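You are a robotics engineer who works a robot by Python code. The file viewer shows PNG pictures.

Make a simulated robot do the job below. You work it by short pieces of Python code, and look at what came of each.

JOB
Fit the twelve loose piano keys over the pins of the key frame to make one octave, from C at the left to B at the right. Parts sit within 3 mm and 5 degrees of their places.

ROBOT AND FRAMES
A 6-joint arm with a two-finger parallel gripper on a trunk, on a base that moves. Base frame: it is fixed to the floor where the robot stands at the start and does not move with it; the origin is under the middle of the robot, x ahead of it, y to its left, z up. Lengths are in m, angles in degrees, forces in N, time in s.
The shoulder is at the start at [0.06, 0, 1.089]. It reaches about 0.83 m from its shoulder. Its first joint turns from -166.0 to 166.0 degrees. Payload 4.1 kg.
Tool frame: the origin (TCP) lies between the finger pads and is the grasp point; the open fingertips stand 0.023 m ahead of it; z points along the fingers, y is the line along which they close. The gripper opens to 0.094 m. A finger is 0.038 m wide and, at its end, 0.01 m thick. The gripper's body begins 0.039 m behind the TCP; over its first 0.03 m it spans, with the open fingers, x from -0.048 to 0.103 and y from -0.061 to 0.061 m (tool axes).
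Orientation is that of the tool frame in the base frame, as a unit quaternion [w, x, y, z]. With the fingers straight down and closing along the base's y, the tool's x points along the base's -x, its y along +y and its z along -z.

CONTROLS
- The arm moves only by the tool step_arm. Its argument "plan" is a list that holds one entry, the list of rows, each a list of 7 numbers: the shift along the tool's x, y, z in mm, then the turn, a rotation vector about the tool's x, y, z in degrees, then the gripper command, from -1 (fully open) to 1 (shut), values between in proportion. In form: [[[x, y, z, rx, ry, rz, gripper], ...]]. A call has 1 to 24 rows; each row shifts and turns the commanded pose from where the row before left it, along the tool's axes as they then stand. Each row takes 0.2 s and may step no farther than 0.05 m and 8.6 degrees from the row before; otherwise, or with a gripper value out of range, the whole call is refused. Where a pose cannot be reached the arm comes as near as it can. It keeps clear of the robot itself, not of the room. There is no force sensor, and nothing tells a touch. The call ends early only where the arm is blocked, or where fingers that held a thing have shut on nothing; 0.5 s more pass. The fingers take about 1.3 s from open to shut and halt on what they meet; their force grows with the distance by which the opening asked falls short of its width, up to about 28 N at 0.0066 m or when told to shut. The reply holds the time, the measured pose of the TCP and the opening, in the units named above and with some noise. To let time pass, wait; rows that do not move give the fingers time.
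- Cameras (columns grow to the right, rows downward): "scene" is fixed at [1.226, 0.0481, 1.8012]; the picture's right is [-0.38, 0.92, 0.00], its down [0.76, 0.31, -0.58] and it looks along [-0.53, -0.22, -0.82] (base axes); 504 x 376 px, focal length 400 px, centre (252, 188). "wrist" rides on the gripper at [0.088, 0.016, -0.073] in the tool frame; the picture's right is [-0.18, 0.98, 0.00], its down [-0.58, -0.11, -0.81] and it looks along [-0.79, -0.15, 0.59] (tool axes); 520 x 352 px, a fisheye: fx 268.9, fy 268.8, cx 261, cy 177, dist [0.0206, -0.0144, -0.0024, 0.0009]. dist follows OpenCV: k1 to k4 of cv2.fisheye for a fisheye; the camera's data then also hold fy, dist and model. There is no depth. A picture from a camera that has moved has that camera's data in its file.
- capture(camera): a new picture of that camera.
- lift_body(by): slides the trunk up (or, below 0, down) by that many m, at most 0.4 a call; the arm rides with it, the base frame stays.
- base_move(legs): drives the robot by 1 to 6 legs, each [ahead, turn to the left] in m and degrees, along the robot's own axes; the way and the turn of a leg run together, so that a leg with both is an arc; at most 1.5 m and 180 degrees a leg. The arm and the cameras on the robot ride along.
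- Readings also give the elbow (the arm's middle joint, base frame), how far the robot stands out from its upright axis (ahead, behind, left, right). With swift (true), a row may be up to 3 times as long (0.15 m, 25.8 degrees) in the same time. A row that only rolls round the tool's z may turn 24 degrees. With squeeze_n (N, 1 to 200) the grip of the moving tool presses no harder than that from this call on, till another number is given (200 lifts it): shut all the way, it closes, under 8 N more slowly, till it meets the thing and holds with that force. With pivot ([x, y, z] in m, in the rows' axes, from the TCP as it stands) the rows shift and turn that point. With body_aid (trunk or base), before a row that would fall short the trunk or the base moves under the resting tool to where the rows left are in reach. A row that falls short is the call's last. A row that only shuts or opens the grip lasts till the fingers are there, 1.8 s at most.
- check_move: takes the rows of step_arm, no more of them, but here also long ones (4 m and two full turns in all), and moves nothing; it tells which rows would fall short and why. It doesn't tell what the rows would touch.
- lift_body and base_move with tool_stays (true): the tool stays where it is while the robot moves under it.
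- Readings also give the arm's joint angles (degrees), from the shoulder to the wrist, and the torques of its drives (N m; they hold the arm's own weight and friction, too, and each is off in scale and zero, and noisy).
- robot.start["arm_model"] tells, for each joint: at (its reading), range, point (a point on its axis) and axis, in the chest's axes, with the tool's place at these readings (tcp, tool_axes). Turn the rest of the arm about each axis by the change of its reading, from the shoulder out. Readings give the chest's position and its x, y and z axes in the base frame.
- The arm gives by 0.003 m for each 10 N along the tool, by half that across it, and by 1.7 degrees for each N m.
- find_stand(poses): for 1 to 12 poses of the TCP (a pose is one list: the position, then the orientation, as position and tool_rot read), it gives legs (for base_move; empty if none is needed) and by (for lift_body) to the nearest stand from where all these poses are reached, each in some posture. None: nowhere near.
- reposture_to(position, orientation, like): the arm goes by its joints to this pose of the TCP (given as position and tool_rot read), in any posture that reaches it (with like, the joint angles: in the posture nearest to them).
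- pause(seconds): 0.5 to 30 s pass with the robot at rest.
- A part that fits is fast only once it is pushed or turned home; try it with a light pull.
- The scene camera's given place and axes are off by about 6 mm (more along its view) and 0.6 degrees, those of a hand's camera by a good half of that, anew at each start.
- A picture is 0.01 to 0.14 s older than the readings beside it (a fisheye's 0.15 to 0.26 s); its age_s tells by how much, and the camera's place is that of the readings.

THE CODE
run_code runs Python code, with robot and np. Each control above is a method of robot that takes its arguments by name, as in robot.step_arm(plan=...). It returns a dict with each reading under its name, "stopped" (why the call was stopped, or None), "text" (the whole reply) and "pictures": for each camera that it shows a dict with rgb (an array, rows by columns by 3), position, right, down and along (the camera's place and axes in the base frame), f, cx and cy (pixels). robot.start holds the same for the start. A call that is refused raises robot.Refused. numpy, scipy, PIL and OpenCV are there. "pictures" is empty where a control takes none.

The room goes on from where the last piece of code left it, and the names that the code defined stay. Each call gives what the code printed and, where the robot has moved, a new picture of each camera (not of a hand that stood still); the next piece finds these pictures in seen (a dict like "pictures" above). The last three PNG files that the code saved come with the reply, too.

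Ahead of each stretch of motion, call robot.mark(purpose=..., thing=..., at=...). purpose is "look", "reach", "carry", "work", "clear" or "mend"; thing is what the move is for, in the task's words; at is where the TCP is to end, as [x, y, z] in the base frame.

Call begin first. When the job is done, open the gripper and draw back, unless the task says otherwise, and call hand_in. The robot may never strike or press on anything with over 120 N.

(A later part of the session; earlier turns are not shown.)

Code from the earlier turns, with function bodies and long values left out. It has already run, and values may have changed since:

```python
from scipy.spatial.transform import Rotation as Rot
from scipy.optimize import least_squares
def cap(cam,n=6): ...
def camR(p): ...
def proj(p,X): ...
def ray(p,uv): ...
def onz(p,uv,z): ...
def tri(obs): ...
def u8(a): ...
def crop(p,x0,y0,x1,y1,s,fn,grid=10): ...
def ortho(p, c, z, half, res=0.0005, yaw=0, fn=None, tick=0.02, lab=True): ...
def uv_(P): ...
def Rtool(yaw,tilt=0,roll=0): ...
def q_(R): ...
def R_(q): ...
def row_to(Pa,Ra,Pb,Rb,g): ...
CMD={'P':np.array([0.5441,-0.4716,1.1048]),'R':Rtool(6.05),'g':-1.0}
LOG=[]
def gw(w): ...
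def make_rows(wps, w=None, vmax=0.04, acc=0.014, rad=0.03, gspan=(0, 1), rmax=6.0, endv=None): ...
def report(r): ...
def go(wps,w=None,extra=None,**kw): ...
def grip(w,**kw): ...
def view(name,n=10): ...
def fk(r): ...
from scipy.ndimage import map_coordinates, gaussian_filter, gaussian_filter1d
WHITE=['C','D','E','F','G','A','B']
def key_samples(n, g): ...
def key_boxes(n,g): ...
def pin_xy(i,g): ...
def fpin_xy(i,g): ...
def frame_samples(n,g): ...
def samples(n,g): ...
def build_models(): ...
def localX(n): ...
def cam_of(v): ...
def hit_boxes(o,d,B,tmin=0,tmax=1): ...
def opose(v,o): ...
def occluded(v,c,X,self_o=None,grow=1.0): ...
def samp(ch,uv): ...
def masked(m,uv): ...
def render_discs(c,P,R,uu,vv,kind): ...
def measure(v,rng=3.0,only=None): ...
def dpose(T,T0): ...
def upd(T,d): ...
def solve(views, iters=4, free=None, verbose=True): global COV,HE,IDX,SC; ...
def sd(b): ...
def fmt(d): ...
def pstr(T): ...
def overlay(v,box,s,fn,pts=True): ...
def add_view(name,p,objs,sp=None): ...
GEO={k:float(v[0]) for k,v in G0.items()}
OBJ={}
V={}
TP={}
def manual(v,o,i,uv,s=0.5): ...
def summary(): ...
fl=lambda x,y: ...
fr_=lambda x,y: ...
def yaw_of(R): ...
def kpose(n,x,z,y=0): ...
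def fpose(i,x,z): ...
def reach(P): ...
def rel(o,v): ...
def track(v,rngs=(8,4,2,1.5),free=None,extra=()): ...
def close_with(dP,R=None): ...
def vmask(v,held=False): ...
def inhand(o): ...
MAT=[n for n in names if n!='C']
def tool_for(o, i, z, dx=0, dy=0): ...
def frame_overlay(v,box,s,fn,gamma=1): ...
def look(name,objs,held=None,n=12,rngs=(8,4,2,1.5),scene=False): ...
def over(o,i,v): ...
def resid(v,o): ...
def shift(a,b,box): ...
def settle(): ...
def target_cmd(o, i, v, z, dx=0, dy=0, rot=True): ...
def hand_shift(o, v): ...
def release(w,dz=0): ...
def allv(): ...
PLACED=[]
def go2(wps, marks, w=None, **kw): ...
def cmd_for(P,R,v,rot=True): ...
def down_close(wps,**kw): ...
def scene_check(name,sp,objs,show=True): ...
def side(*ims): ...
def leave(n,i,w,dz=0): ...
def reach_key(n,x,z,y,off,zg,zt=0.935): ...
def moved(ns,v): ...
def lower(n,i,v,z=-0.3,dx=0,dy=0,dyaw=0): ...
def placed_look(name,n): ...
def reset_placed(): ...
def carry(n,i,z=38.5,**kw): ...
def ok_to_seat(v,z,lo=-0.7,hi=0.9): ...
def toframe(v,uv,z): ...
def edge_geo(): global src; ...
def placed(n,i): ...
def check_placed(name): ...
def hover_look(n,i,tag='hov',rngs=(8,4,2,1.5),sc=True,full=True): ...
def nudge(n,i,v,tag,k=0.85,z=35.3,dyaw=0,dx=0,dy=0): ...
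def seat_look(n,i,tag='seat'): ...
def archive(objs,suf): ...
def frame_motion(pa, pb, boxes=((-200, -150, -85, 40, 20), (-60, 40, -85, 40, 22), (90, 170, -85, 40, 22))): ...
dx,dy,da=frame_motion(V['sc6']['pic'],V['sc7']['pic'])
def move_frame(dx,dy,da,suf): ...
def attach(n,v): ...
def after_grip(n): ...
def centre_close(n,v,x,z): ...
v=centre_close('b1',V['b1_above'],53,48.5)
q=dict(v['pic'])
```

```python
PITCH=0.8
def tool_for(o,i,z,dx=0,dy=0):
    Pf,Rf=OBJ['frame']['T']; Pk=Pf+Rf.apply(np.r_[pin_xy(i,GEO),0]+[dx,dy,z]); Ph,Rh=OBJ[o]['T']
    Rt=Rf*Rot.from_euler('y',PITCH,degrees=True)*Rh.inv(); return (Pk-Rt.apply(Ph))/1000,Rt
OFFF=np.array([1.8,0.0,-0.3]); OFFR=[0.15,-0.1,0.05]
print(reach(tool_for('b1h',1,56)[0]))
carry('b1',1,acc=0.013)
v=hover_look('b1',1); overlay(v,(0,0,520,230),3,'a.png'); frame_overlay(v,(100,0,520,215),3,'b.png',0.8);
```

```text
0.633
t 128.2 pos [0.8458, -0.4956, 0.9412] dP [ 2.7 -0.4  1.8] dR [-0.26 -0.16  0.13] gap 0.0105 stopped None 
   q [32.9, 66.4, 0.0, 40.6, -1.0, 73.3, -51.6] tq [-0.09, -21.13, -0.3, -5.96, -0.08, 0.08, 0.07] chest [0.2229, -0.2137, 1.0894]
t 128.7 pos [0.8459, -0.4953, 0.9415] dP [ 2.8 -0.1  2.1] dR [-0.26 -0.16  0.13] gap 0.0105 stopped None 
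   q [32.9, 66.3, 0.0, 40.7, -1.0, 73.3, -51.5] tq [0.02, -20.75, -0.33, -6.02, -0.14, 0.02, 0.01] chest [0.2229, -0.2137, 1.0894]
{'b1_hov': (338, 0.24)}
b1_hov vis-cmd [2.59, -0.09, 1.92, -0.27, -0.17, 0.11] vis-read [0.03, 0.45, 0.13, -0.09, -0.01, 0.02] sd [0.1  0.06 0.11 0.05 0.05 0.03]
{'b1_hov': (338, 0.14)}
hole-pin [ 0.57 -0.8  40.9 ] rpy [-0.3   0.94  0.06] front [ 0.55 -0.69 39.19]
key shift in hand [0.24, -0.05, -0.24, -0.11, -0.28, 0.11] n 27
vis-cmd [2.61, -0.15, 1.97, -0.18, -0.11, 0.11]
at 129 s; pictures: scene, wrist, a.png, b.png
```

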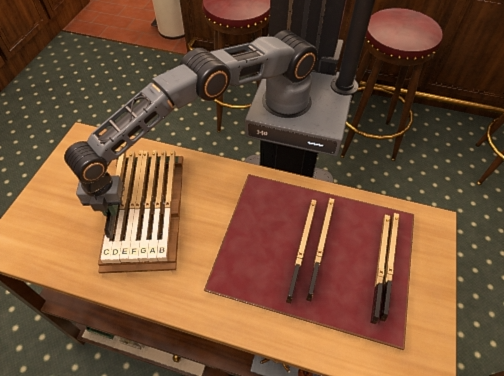

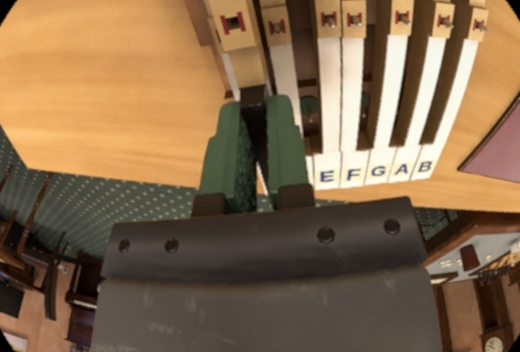

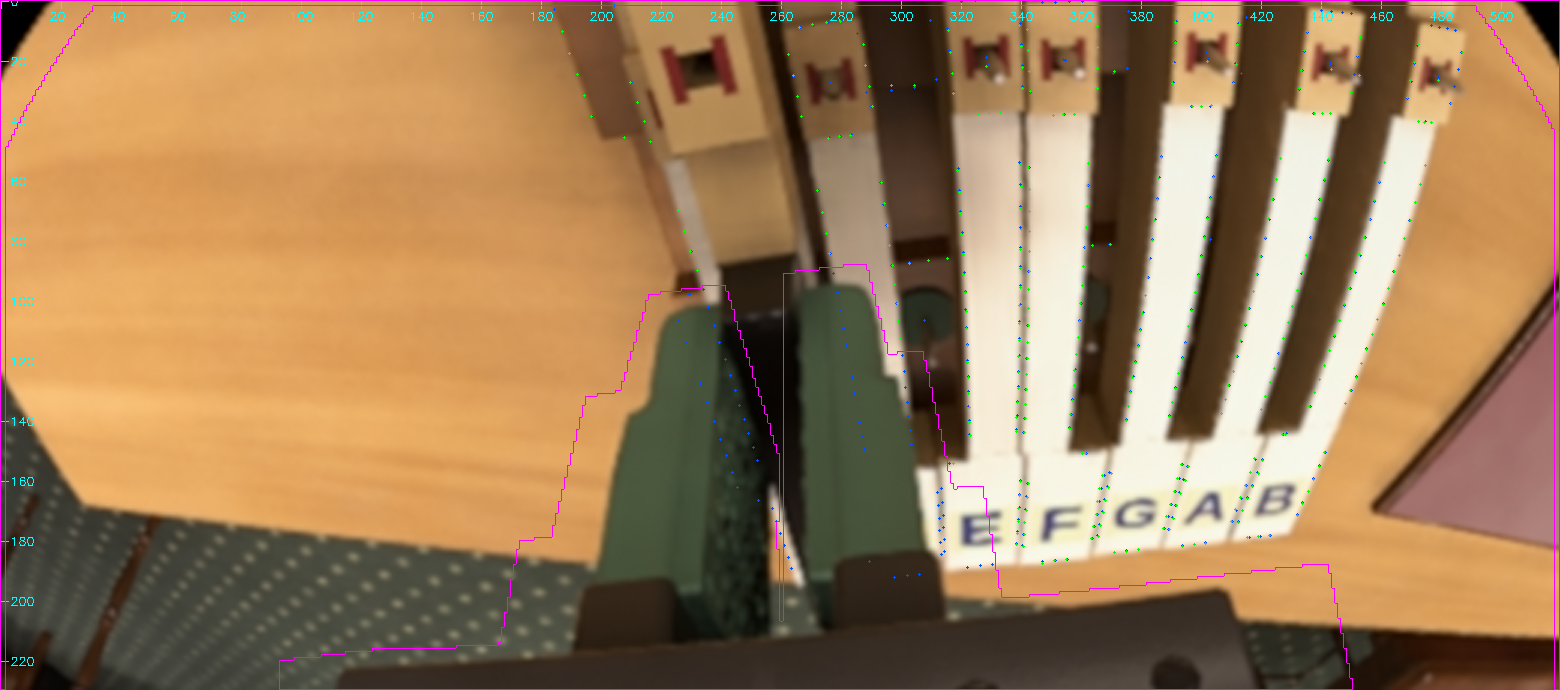

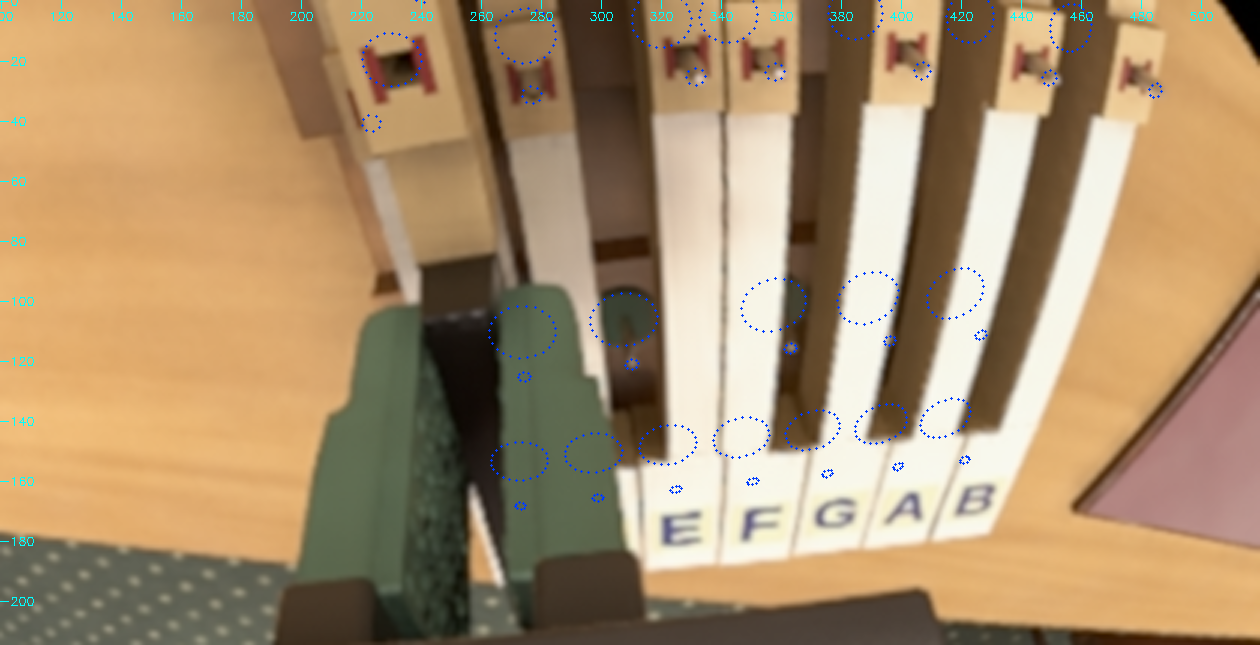

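```python
lower('b1',1,v,z=28,dx=-0.1,dy=-0.15); v=hover_look('b1',1,'in1')
for o in ('Cp','Dp'): print(o,end=' '); over(o,OBJ[o]['slot'],v)
```

```text
t 129.9 pos [0.844, -0.4946, 0.9269] dP [1.8 0.3 0.3] dR [-0.26 -0.16  0.13] gap 0.0105 stopped None 
   q [32.9, 67.0, 0.0, 41.8, -1.0, 71.5, -51.5] tq [0.06, -20.27, -0.52, -5.99, -0.22, -0.07, -0.01] chest [0.223, -0.2137, 1.0894]
t 130.4 pos [0.844, -0.4946, 0.9269] dP [1.8 0.3 0.3] dR [-0.26 -0.16  0.13] gap 0.0105 stopped None 
   q [32.9, 67.0, 0.0, 41.8, -1.0, 71.5, -51.5] tq [-0.12, -20.56, -0.14, -6.08, -0.15, 0.01, 0.02] chest [0.2229, -0.2137, 1.0894]
{'b1_in1': (343, 0.16)}
b1_in1 vis-cmd [2.54, 0.02, 1.36, -0.17, -0.14, 0.08] vis-read [0.49, 0.63, 1.06, -0.0, 0.02, 0.01] sd [0.08 0.05 0.1  0.04 0.06 0.03]
{'b1_in1': (343, 0.15)}
hole-pin [-0.11  0.07 27.34] rpy [-0.32  0.9   0.02] front [-0.12  0.11 25.7 ]
key shift in hand [0.14, -0.03, -0.08, -0.09, -0.21, 0.07] n 28
vis-cmd [2.49, 0.02, 1.34, -0.18, -0.14, 0.07]
Cp hole-pin [-0.45 -0.27  0.32] rpy [ 0.06 -0.03  0.09] front [-0.46 -0.06  0.38]
Dp hole-pin [0.36 0.16 0.33] rpy [-0.09  0.02  0.02] front [0.36 0.2  0.29]
at 130 s; pictures: scene, wrist
```

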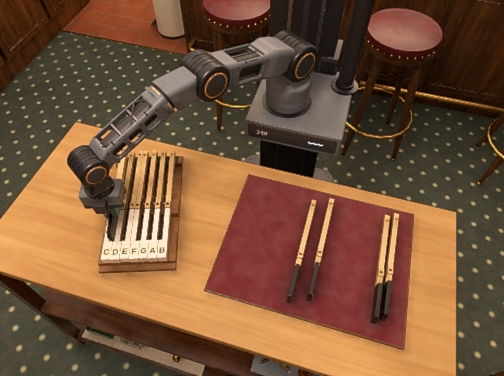

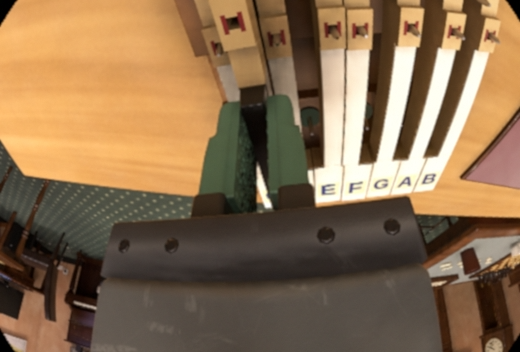

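```python
lower('b1',1,v,z=0.8,dx=-0.1,dy=0.07); v=seat_look('b1',1)
```

```text
t 132.0 pos [0.8447, -0.4975, 0.902] dP [ 2.5 -2.6  2. ] dR [-0.15 -0.13 -0.09] gap 0.0105 stopped None 
   q [33.0, 69.2, 0.0, 42.0, -1.0, 69.1, -51.5] tq [0.35, -19.67, -0.75, -6.26, -0.2, 0.09, 0.04] chest [0.2229, -0.2136, 1.0894]
t 132.5 pos [0.8447, -0.4976, 0.9019] dP [ 2.5 -2.7  1.9] dR [-0.26 -0.16  0.13] gap 0.0105 stopped None 
   q [33.0, 69.3, 0.0, 41.9, -1.0, 69.2, -51.5] tq [0.47, -19.67, -0.56, -5.87, -0.19, 0.0, 0.02] chest [0.2229, -0.2137, 1.0894]
{'b1_seat': (284, 0.15)}
b1_seat vis-cmd [1.96, -0.51, 1.95, -0.22, -0.07, 0.08] vis-read [-0.54, 2.12, 0.31, 0.01, 0.1, 0.0] sd [0.05 0.04 0.08 0.03 0.06 0.03]
{'b1_seat': (284, 0.08)}
hole-pin [-0.87 -0.23  1.42] rpy [-0.38  0.97  0.03] front [-0.88 -0.18 -0.34]
key shift in hand [0.16, 0.0, -0.07, -0.07, -0.09, 0.16] n 24
vis-cmd [1.97, -0.55, 1.89, -0.23, -0.09, 0.08]
at 132 s; pictures: scene, wrist, a.png
```

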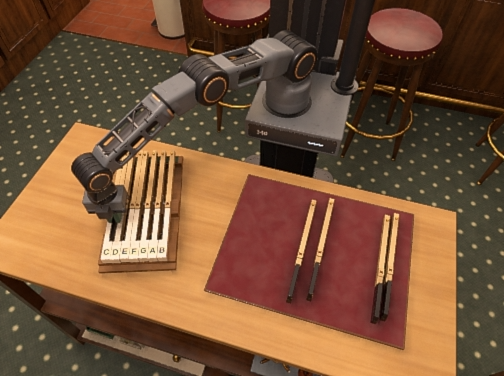

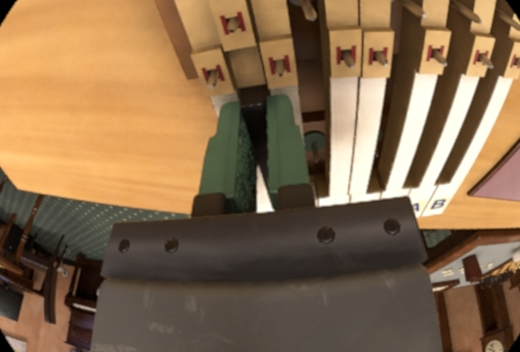

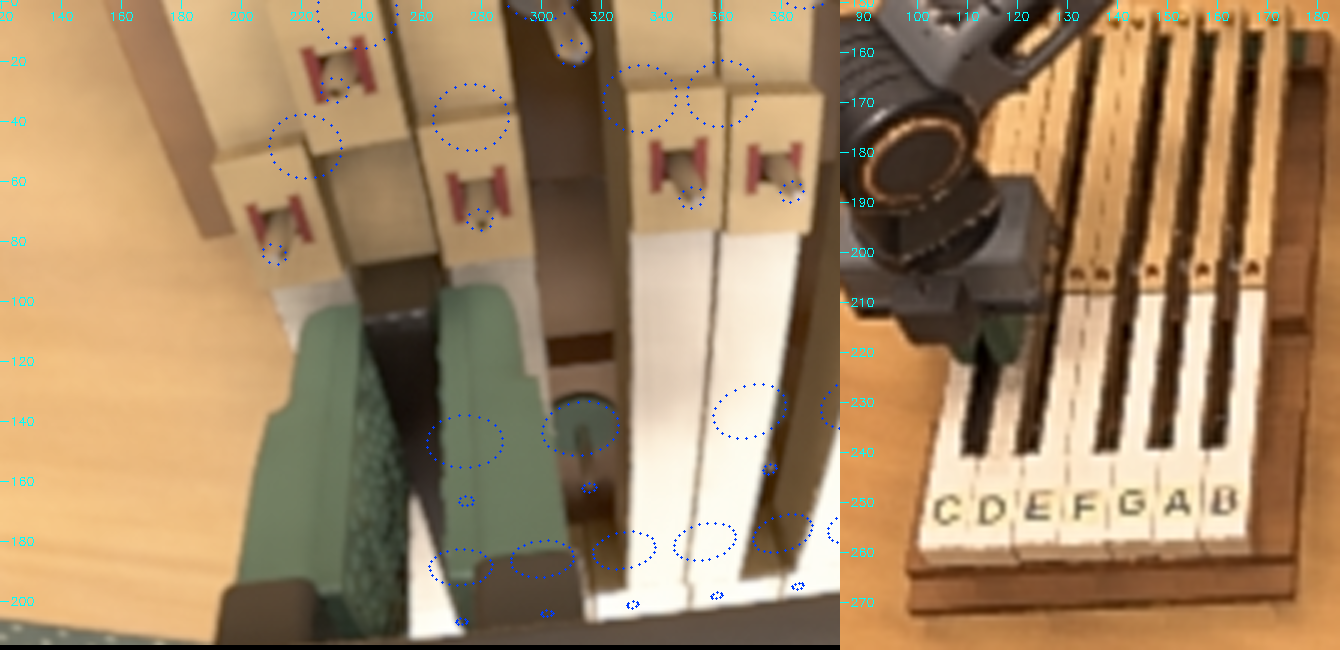

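```python
def fetch_black(n,i,off,scn,prev):
    v=reach_key(n,53,49,0,off,48.5)
    check_placed(scn); print('frame motion',np.round(frame_motion(V[prev]['pic'],V[scn]['pic'],BOX),2))
    solve(allv(),2,verbose=False); print(rel(n,v))
    assert abs(dpose(v['T'],v['cmd'])[2])<3 and LOG[-1]['r']['joint torques'][1]<-16
    v=centre_close(n,v,53,48.3)
    carry(n,i,acc=0.014)
    v=hover_look(n,i); frame_overlay(v,(0,0,520,215),3,'b.png',0.8); return v
def check_placed(name,show=False):
    keep={o:dict(OBJ[o]) for o in PLACED}; reset_placed()
    for o in PLACED: OBJ[o]['prior']=(OBJ[o]['T'],[0.3,0.3,0.6],[0.5,0.6,0.3])
    sp=cap('scene',3); V[name]=dict(name=name,cam='scene',pic=sp,objs=[],aux=True)
    OBJ.update(keep); crop(sp,85,140,195,280,6,'a.png')
BOX=((-200,-150,65,110,10),(-60,40,65,110,10),(112,175,-95,110,15))
leave('b1',1,0.017,dz=-0.0005)
OFFF=np.array([2.2,-0.2,0.8]); OFFR=[-0.05,-0.1,0.05]
v=fetch_black('b2',3,(1.0,-0.3,-0.8),'sc8','sc7')
```

```text
t 133.1 pos [0.8444, -0.4959, 0.9003] dP [ 2.2 -1.   0.8] dR [-0.18 -0.02 -0.09] gap 0.0176 stopped None 
   q [32.9, 69.5, 0.0, 41.7, -1.1, 69.2, -51.4] tq [0.62, -18.63, -0.32, -5.45, -0.02, 0.0, -0.02] chest [0.2227, -0.2136, 1.0894]
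t 136.7 pos [0.801, 0.0032, 0.8737] dP [ 1.8 -0.4 -1.5] dR [-0.12  0.11  0.16] gap 0.0176 stopped None 
   q [-16.1, 55.1, 0.0, 74.5, 0.0, 50.4, 16.5] tq [0.37, -18.04, -0.31, -5.56, 0.06, -0.12, 0.0] chest [0.2229, -0.2136, 1.0894]
t 137.2 pos [0.8009, 0.0031, 0.8739] dP [ 1.7 -0.5 -1.3] dR [-0.    0.    0.16] gap 0.0176 stopped None 
   q [-16.1, 55.1, 0.0, 74.5, 0.1, 50.4, 16.4] tq [0.34, -18.51, -0.29, -4.96, 0.01, 0.03, 0.0] chest [0.2229, -0.2136, 1.0894]
{'b2_above': (61, 0.21)}
b2_above vis-cmd [1.16, -0.36, -1.41, 0.02, 0.02, 0.2] vis-read [-0.54, 0.3, -0.15, -0.0, -0.0, 0.04] sd [0.09 0.07 0.15 0.09 0.09 0.06]
key in hand(level axes): [-53.14   0.23 -48.41] rpy [-0.03 -0.02 -0.2 ]
[[-175.0, 0.01, 0.01], [-10.0, 0.01, 0.04], [143.5, -0.01, 0.03]]
frame motion [0.   0.03 0.  ]
key in hand(level axes): [-53.15   0.24 -48.4 ] rpy [-0.03 -0.02 -0.19]
adjust [0. 0. 0.]
t 137.9 pos [0.8009, 0.0032, 0.8739] dP [ 1.7 -0.4 -1.3] dR [-0.    0.    0.16] gap 0.0106 stopped None 
   q [-16.1, 55.1, 0.0, 74.5, 0.1, 50.4, 16.5] tq [0.09, -17.99, -0.52, -5.48, 0.09, 0.1, -0.03] chest [0.2229, -0.2136, 1.0894]
t 138.4 pos [0.8009, 0.0032, 0.8739] dP [ 1.7 -0.4 -1.3] dR [-0.    0.    0.16] gap 0.0106 stopped None 
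   q [-16.1, 55.1, 0.0, 74.5, 0.1, 50.4, 16.5] tq [0.66, -17.62, -0.25, -5.27, 0.13, 0.02, -0.02] chest [0.2229, -0.2136, 1.0894]
{'b2_grip': (60, 0.19)}
vis-cmd [1.16, -0.3, -1.41, 0.02, 0.03, 0.21] sd [0.15 0.14 0.29 0.1  0.09 0.07]
key in hand(level axes): [-53.13   0.49 -48.42] rpy [-0.18 -0.02 -0.2 ]
before b2h [-53.13   0.47 -48.42] rpy [-0.18 -0.02 -0.03]
{'b2_grip': (28, 0.1)}
after  b2h [-53.12   0.43 -48.42] rpy [-0.29 -0.1  -0.05] 28 [0.17 0.17 0.28 0.39 0.22 0.07]
t 141.9 pos [0.8304, -0.4732, 0.9375] dP [-0.  -2.5 -1.1] dR [-0.25 -0.18 -0.01] gap 0.0106 stopped None 
   q [31.6, 59.5, 0.0, 54.0, -0.8, 67.3, -50.2] tq [0.16, -19.3, -0.32, -6.07, -0.08, -0.11, 0.06] chest [0.2229, -0.2138, 1.0894]
t 142.4 pos [0.8306, -0.473, 0.9371] dP [ 0.2 -2.3 -1.5] dR [-0.25 -0.18 -0.01] gap 0.0106 stopped None 
   q [31.5, 59.6, 0.0, 54.0, -0.8, 67.2, -50.2] tq [0.3, -20.06, -0.48, -6.04, -0.1, 0.02, 0.04] chest [0.2229, -0.2137, 1.0894]
{'b2_hov': (328, 0.15)}
b2_hov vis-cmd [0.6, -0.13, -0.23, -0.33, -0.08, 0.09] vis-read [0.2, 1.28, 0.81, -0.06, 0.03, 0.05] sd [0.07 0.06 0.07 0.04 0.05 0.02]
{'b2_hov': (328, 0.13)}
hole-pin [-1.57  0.48 37.63] rpy [-0.26  0.94  0.04] front [-1.59  0.56 35.92]
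key shift in hand [-0.09, -0.05, 0.27, -0.1, -0.28, 0.09] n 26
vis-cmd [0.58, -0.17, -0.21, -0.33, -0.07, 0.09]
at 142 s; pictures: scene, wrist, a.png, b.png
```

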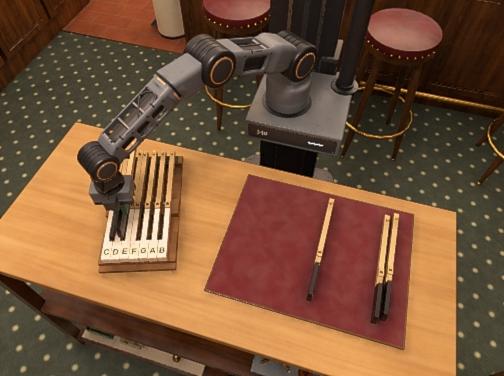

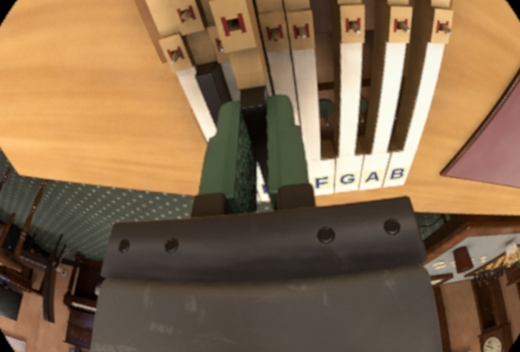

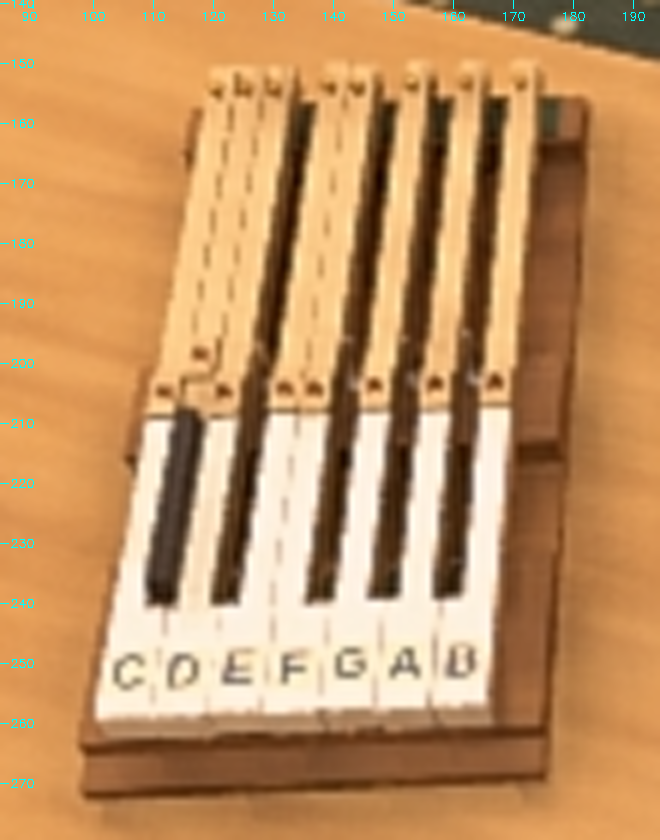

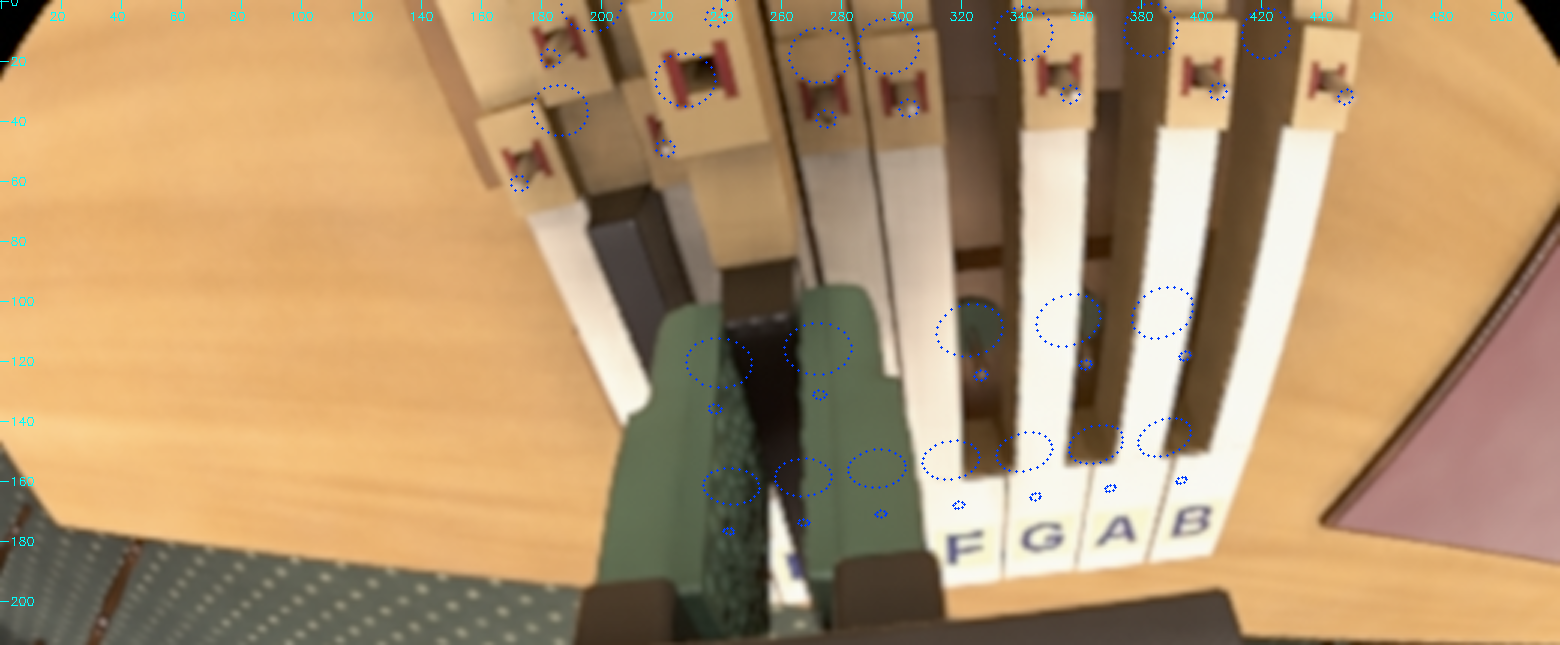

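```python
def good(v):
    d=v['d']; yaw=np.radians(v['a'][2]+0.05)
    return np.abs(d[:2]).max()<0.85 and abs(np.clip(d[1],-0.45,0.45)-180*yaw)<1.15 and abs(d[1]+125*yaw)<1.0 and abs(v['hs'][2])<0.8
v=nudge('b2',3,v,'hov2',k=0.75)
if good(v):
    lower('b2',3,v,z=0.8,dx=0.5*v['d'][0],dy=0.5*v['d'][1]); v=seat_look('b2',3)
```

```text
t 143.0 pos [0.8332, -0.4722, 0.9357] dP [ 1.5 -1.6 -0.6] dR [-0.25 -0.18 -0.01] gap 0.0106 stopped None 
   q [31.5, 60.2, 0.0, 53.1, -0.8, 67.4, -50.1] tq [0.04, -19.82, -0.27, -6.3, -0.16, -0.07, 0.01] chest [0.2229, -0.2137, 1.0894]
t 143.5 pos [0.8332, -0.4722, 0.9356] dP [ 1.5 -1.6 -0.7] dR [-0.25 -0.18 -0.01] gap 0.0106 stopped None 
   q [31.5, 60.2, 0.0, 53.1, -0.8, 67.4, -50.1] tq [0.36, -19.98, -0.34, -5.9, -0.11, 0.02, 0.03] chest [0.2229, -0.2137, 1.0894]
{'b2_hov2': (324, 0.12)}
b2_hov2 vis-cmd [1.32, -0.38, 0.04, -0.32, -0.09, 0.09] vis-read [-0.47, 0.91, 0.55, -0.1, 0.08, 0.05] sd [0.07 0.05 0.06 0.04 0.05 0.02]
{'b2_hov2': (324, 0.12)}
hole-pin [ 0.17 -0.37 35.54] rpy [-0.27  0.9   0.04] front [ 0.16 -0.31 33.91]
key shift in hand [-0.1, -0.05, 0.28, -0.1, -0.28, 0.09] n 26
vis-cmd [1.28, -0.4, 0.07, -0.31, -0.11, 0.09]
t 145.4 pos [0.8333, -0.4717, 0.9027] dP [ 1.8 -1.3  1.1] dR [-0.19  0.07 -0.14] gap 0.0106 stopped None 
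   q [31.5, 63.4, 0.0, 53.0, -0.7, 64.5, -50.0] tq [0.92, -19.5, -0.19, -6.4, -0.42, -0.47, -0.06] chest [0.2226, -0.2135, 1.0894]
t 145.9 pos [0.8333, -0.4717, 0.9027] dP [ 1.8 -1.3  1.1] dR [-0.19  0.07 -0.14] gap 0.0106 stopped None 
   q [31.5, 63.4, 0.0, 53.0, -0.7, 64.5, -50.0] tq [0.87, -19.76, -0.06, -6.15, -0.36, -0.57, -0.03] chest [0.2227, -0.2135, 1.0894]
{'b2_seat': (269, 0.11)}
b2_seat vis-cmd [1.29, -0.46, 0.84, -0.2, 0.05, 0.03] vis-read [-0.74, 1.06, 0.04, -0.02, -0.02, 0.14] sd [0.04 0.03 0.05 0.03 0.05 0.03]
{'b2_seat': (269, 0.08)}
hole-pin [-0.02 -0.05  1.63] rpy [-0.11  1.   -0.03] front [-0.04 -0.11 -0.2 ]
key shift in hand [-0.05, 0.0, 0.24, -0.04, 0.09, 0.12] n 22
vis-cmd [1.3, -0.47, 0.81, -0.2, 0.05, 0.02]
at 146 s; pictures: scene, wrist, a.png
```

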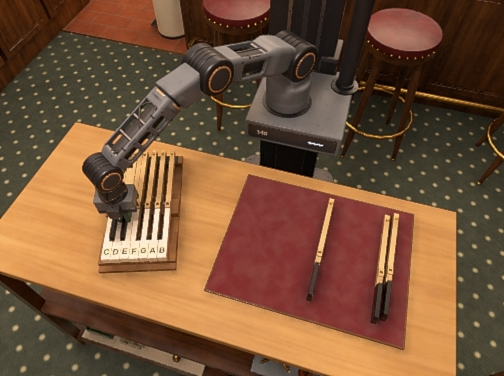

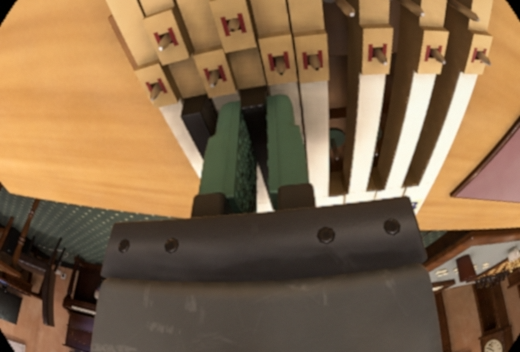

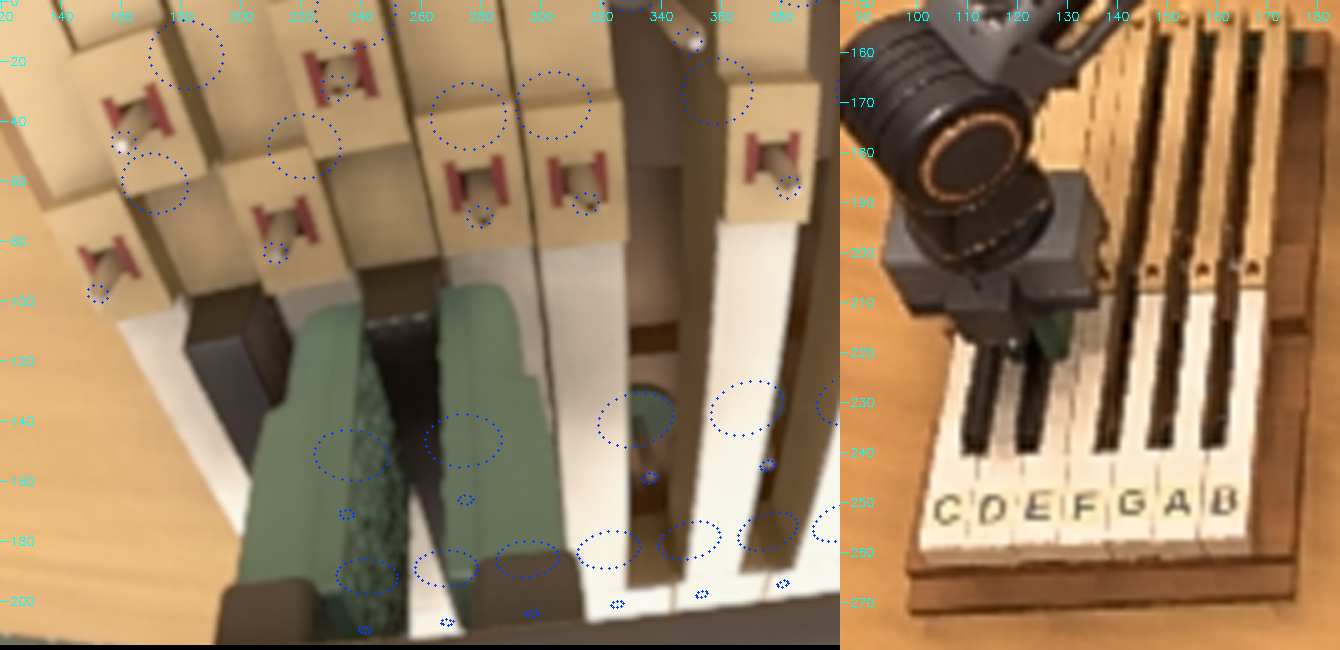

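```python
leave('b2',3,0.017)
OFFF=np.array([1.5,-0.3,0.3]); OFFR=[-0.2,-0.1,0.08]
v=fetch_black('b3',6,(1.0,-0.2,-1.0),'sc9','sc7')
```

```text
t 146.9 pos [0.8329, -0.472, 0.9021] dP [ 1.4 -1.6  0.5] dR [-0.19  0.07 -0.14] gap 0.0176 stopped None 
   q [31.5, 63.5, 0.0, 53.0, -0.7, 64.5, -50.1] tq [0.09, -19.77, -0.4, -5.86, -0.06, -0.06, 0.03] chest [0.2229, -0.2137, 1.0894]
t 150.5 pos [0.7755, 0.0481, 0.8737] dP [ 0.2 -0.2 -1.8] dR [-0.    0.    0.04] gap 0.0176 stopped None 
   q [-21.3, 54.5, 0.0, 75.9, -0.1, 49.7, 22.4] tq [0.12, -18.32, -0.06, -5.22, 0.09, -0.08, 0.01] chest [0.2228, -0.2136, 1.0894]
t 151.0 pos [0.7755, 0.048, 0.8738] dP [ 0.2 -0.3 -1.7] dR [-0.    0.    0.04] gap 0.0176 stopped None 
   q [-21.3, 54.4, 0.0, 75.9, -0.1, 49.6, 22.3] tq [0.27, -18.24, -0.21, -5.17, 0.01, -0.04, 0.04] chest [0.2229, -0.2135, 1.0894]
{'b3_above': (49, 0.18)}
b3_above vis-cmd [0.43, -1.08, -2.0, 0.01, -0.0, -0.05] vis-read [0.19, -0.79, -0.3, 0.01, 0.0, -0.03] sd [0.12 0.09 0.23 0.08 0.09 0.07]
key in hand(level axes): [-52.35   0.77 -47.99] rpy [-0.01  0.    0.05]
[[-175.0, 0.01, 0.01], [-10.0, 0.01, 0.01], [143.5, 0.0, 0.02]]
frame motion [0.01 0.02 0.  ]
key in hand(level axes): [-52.36   0.77 -47.99] rpy [-0.01  0.    0.05]
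adjust [0. 0. 0.]
t 151.8 pos [0.7755, 0.048, 0.8737] dP [ 0.2 -0.3 -1.8] dR [-0.    0.    0.04] gap 0.0104 stopped None 
   q [-21.3, 54.5, 0.0, 75.9, -0.1, 49.7, 22.4] tq [0.16, -18.01, -0.34, -5.21, 0.08, 0.14, 0.01] chest [0.2229, -0.2135, 1.0894]
t 152.3 pos [0.7755, 0.048, 0.8737] dP [ 0.2 -0.3 -1.8] dR [-0.    0.    0.04] gap 0.0104 stopped None 
   q [-21.3, 54.5, 0.0, 75.9, -0.1, 49.7, 22.4] tq [0.11, -18.34, -0.43, -5.19, -0.05, -0.1, 0.05] chest [0.2228, -0.2135, 1.0894]
{'b3_grip': (46, 0.16)}
vis-cmd [0.47, -0.73, -2.2, -0.0, -0.0, -0.02] sd [0.17 0.45 0.28 0.08 0.1  0.09]
key in hand(level axes): [-52.44   0.56 -47.78] rpy [-0.05  0.    0.01]
before b3h [-52.44   0.47 -47.78] rpy [-0.05  0.   -0.03]
{'b3_grip': (25, 0.11)}
after  b3h [-52.42   0.52 -47.77] rpy [-0.15 -0.05 -0.02] 25 [0.17 0.17 0.28 0.4  0.22 0.07]
t 155.9 pos [0.8164, -0.4337, 0.9393] dP [3.2 0.  0.7] dR [-0.1   0.09 -0.19] gap 0.0104 stopped None 
   q [28.9, 52.8, 0.0, 66.6, -0.5, 61.5, -47.2] tq [-0.11, -18.71, -0.29, -5.79, -0.13, 0.0, 0.02] chest [0.223, -0.2137, 1.0894]
t 156.4 pos [0.8163, -0.4334, 0.9394] dP [3.1 0.3 0.8] dR [-0.1   0.09 -0.19] gap 0.0104 stopped None 
   q [28.9, 52.8, 0.0, 66.7, -0.5, 61.5, -47.2] tq [0.38, -18.77, -0.47, -5.82, -0.08, 0.0, 0.02] chest [0.2229, -0.2137, 1.0894]
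{'b3_hov': (294, 0.16)}
b3_hov vis-cmd [2.22, 0.86, 0.22, -0.12, 0.01, -0.2] vis-read [-0.86, 0.96, 0.02, -0.05, -0.06, -0.02] sd [0.07 0.07 0.05 0.04 0.05 0.02]
{'b3_hov': (293, 0.13)}
hole-pin [ 1.16  1.1  38.4 ] rpy [ 0.1   0.85 -0.28] front [ 1.15  0.58 36.85]
key shift in hand [-0.02, -0.02, 0.11, -0.08, -0.15, 0.03] n 26
vis-cmd [2.27, 0.88, 0.16, -0.13, -0.01, -0.2]
at 156 s; pictures: scene, wrist, a.png, b.png
```

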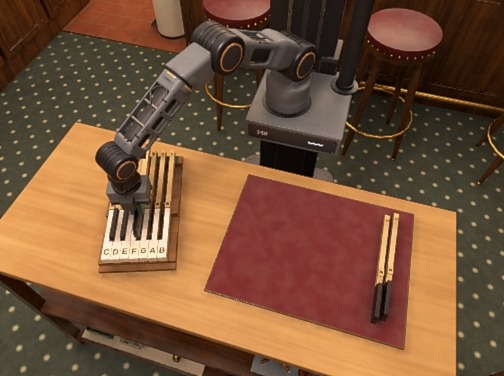

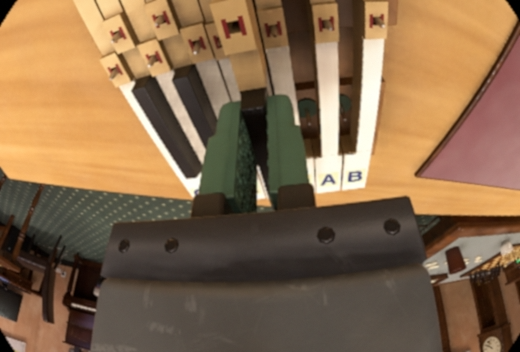

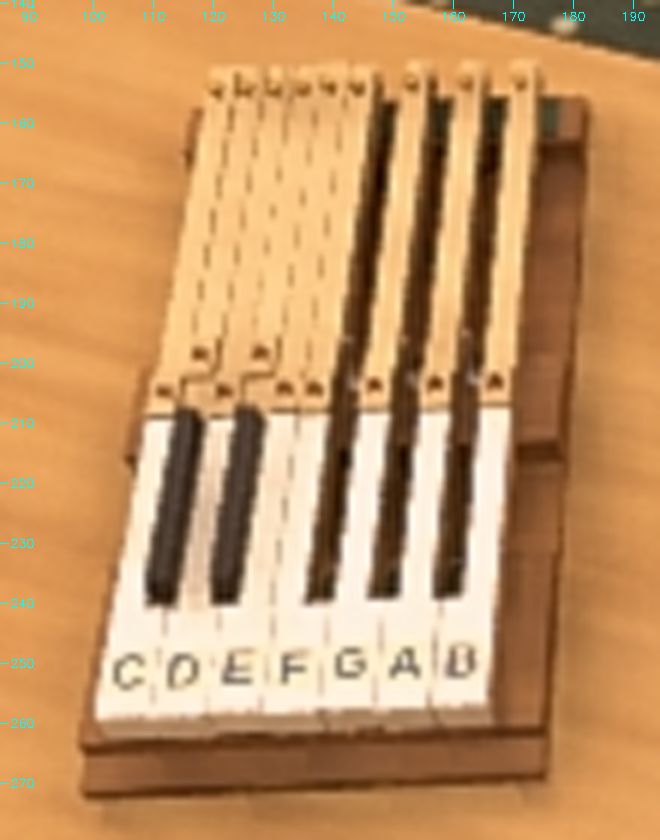

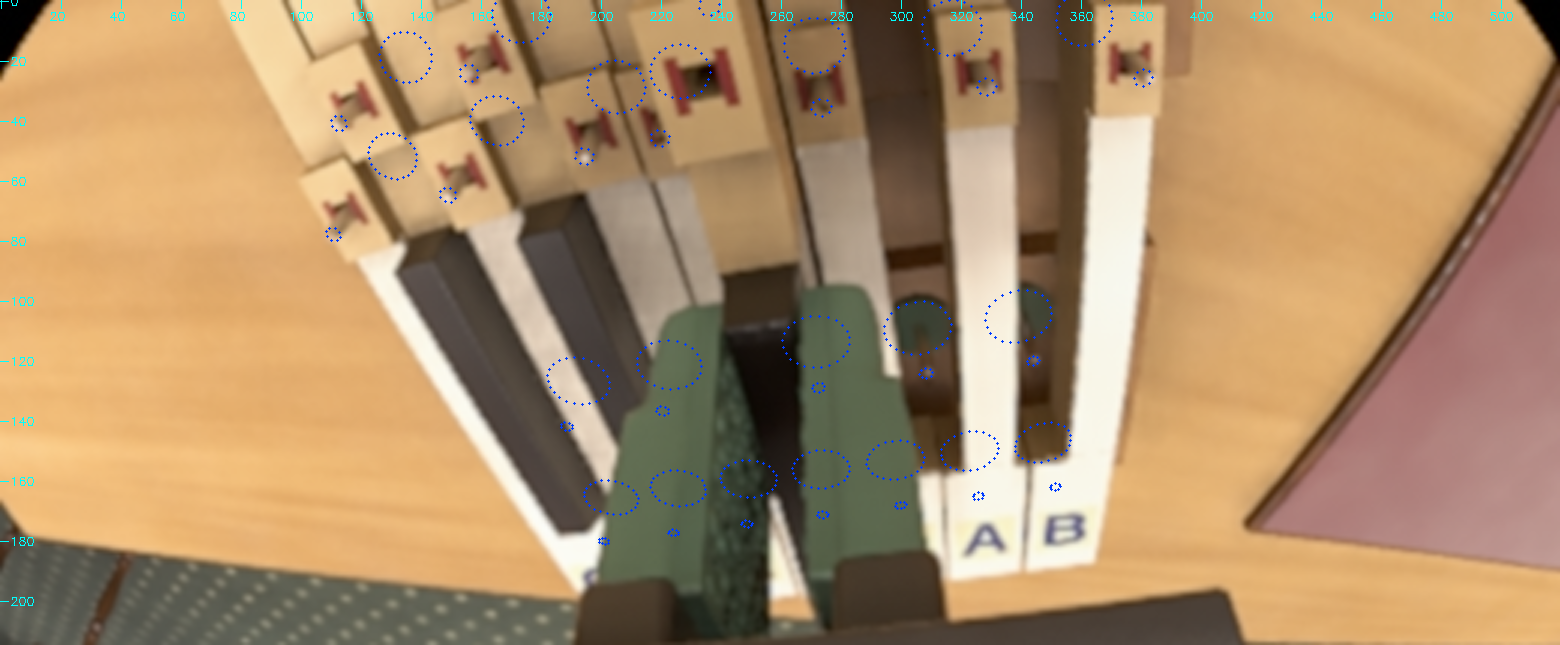

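```python
v=nudge('b3',6,v,'hov2',k=0.75,dyaw=0.18)
if good(v):
    lower('b3',6,v,z=1.0,dx=0.5*v['d'][0],dy=0.5*v['d'][1]); v=seat_look('b3',6)
```

```text
t 157.1 pos [0.8143, -0.4346, 0.9363] dP [1.6 0.1 0.8] dR [0.01 0.11 0.21] gap 0.0104 stopped None 
   q [29.0, 52.8, 0.0, 67.2, -0.5, 60.9, -47.9] tq [0.33, -18.61, -0.44, -5.69, -0.01, 0.01, 0.0] chest [0.2229, -0.2137, 1.0894]
t 157.6 pos [0.8142, -0.4345, 0.9363] dP [1.5 0.2 0.8] dR [0.01 0.11 0.21] gap 0.0104 stopped None 
   q [29.0, 52.8, 0.0, 67.2, -0.5, 60.9, -47.9] tq [0.07, -18.76, -0.56, -5.56, -0.07, 0.06, 0.03] chest [0.2229, -0.2137, 1.0894]
{'b3_hov2': (298, 0.15)}
b3_hov2 vis-cmd [1.16, 0.93, 0.13, -0.09, -0.07, 0.1] vis-read [-0.05, 0.47, -0.71, -0.08, -0.15, -0.01] sd [0.06 0.06 0.05 0.04 0.05 0.02]
{'b3_hov2': (298, 0.11)}
hole-pin [-0.61  0.45 35.19] rpy [0.13 0.79 0.19] front [-0.62  0.8  33.76]
key shift in hand [0.0, -0.01, 0.07, -0.06, -0.19, -0.01] n 26
vis-cmd [1.21, 0.86, 0.11, -0.08, -0.06, 0.1]
t 159.4 pos [0.8141, -0.4351, 0.9018] dP [ 1.1 -0.3  0.5] dR [ 0.03  0.   -0.13] gap 0.0104 stopped None 
   q [29.2, 56.1, 0.0, 67.3, -0.4, 57.6, -47.8] tq [2.25, -18.62, -0.55, -5.17, -0.79, -0.31, -0.11] chest [0.2228, -0.2133, 1.0894]
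t 159.9 pos [0.814, -0.4351, 0.9018] dP [ 1.  -0.3  0.5] dR [ 0.17 -0.09 -0.13] gap 0.0104 stopped None 
   q [29.2, 56.1, 0.0, 67.3, -0.3, 57.5, -47.9] tq [2.4, -18.42, -0.42, -5.27, -0.98, -0.26, -0.12] chest [0.2228, -0.2133, 1.0894]
{'b3_seat': (285, 0.13)}
b3_seat vis-cmd [0.44, 0.07, 0.17, 0.03, -0.04, -0.11] vis-read [-0.18, -0.04, -0.68, -0.09, 0.03, 0.07] sd [0.03 0.03 0.04 0.03 0.04 0.02]
{'b3_seat': (285, 0.12)}
hole-pin [-1.27  0.04  1.02] rpy [ 0.27  0.75 -0.03] front [-1.27 -0.01 -0.35]
key shift in hand [0.09, 0.03, -0.07, -0.01, -0.06, 0.04] n 23
vis-cmd [0.49, 0.01, 0.17, 0.05, -0.05, -0.13]
at 160 s; pictures: scene, wrist, a.png
```

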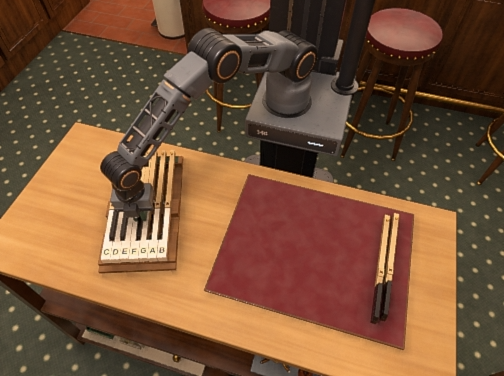

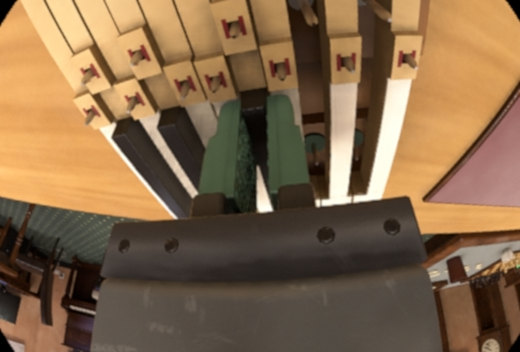

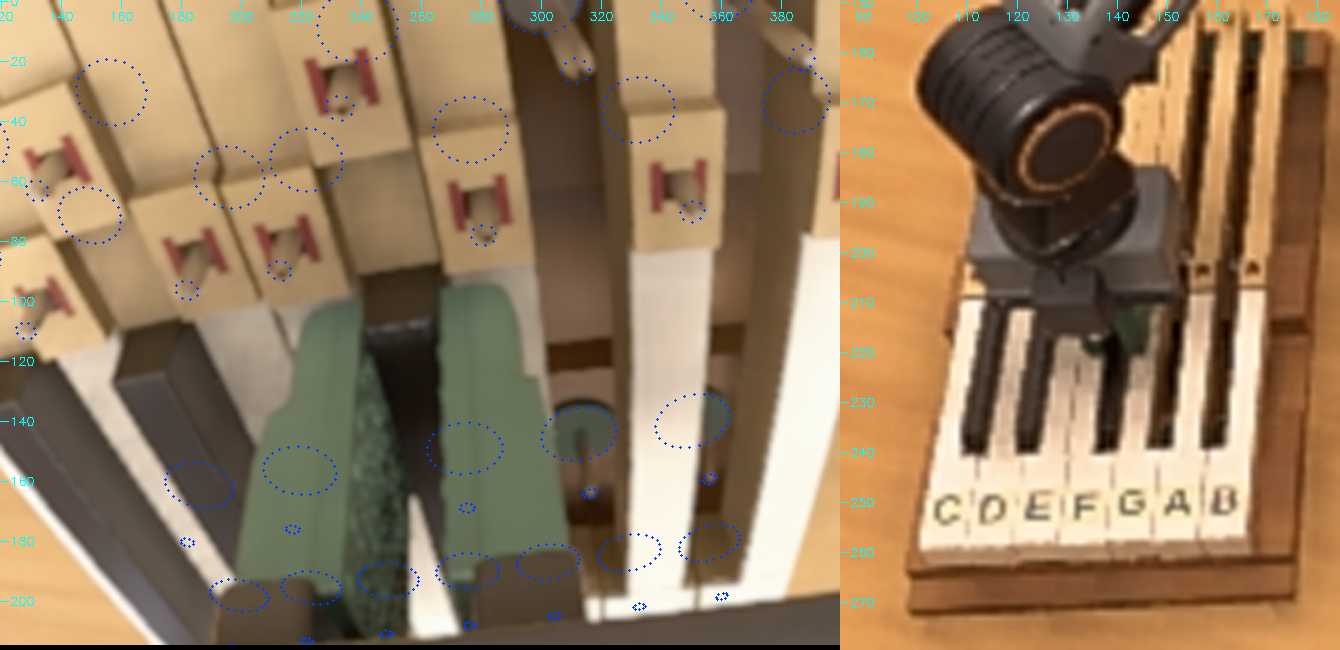

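```python
for a_,b_ in (('b4','b5'),('b5','b4')):
    Pa,Ra=OBJ[a_]['T']; Pb,Rb=OBJ[b_]['T']
    print(a_,pstr(OBJ[a_]['T']),'reach',[reach(kpose(a_,x,49)[0]) for x in (45,53,60)],reach(kpose(a_,53,95)[0]))
    print(Ra.inv().apply(Pb+Rb.apply([[-180,0,0],[0,0,0],[33,0,0],[50,0,0],[88,0,0],[121,0,0]])-Pa).round(1).tolist())
def tokey(v,o,uv,x):
    c=cam_of(v); P,R=opose(v,o); oo=R.inv().apply(c['position']-P); d=R.inv().apply(ray(c,uv)); return (oo+d*((x-oo[0])/d[:,0])[:,None]).round(2)
vv=V['F_grip']; q=dict(vv['pic']); q['rgb']=255*(q['rgb']/255)**0.5
crop(q,300,85,420,205,9,'a.png',grid=5); print(GEO['wk'],GEO['hk'])
```

```text
b4 [718.13, 203.57, 825.45] ypr [5.45, -0.0, 0.0] reach [0.636, 0.643, 0.648] 0.641
[[-193.0, 24.3, 0.1], [-13.0, 22.0, 0.1], [20.0, 21.5, 0.1], [37.0, 21.3, 0.1], [75.0, 20.8, 0.1], [108.0, 20.4, 0.0]]
b5 [703.1, 224.19, 825.51] ypr [4.7, 0.0, 0.0] reach [0.638, 0.645, 0.65] 0.644
[[-166.7, -24.1, -0.1], [13.3, -21.8, -0.1], [46.3, -21.4, -0.1], [63.3, -21.1, -0.1], [101.3, -20.6, -0.1], [134.3, -20.2, -0.0]]
9.621528841981354 33.194734727851554
at 160 s; pictures: a.png
```

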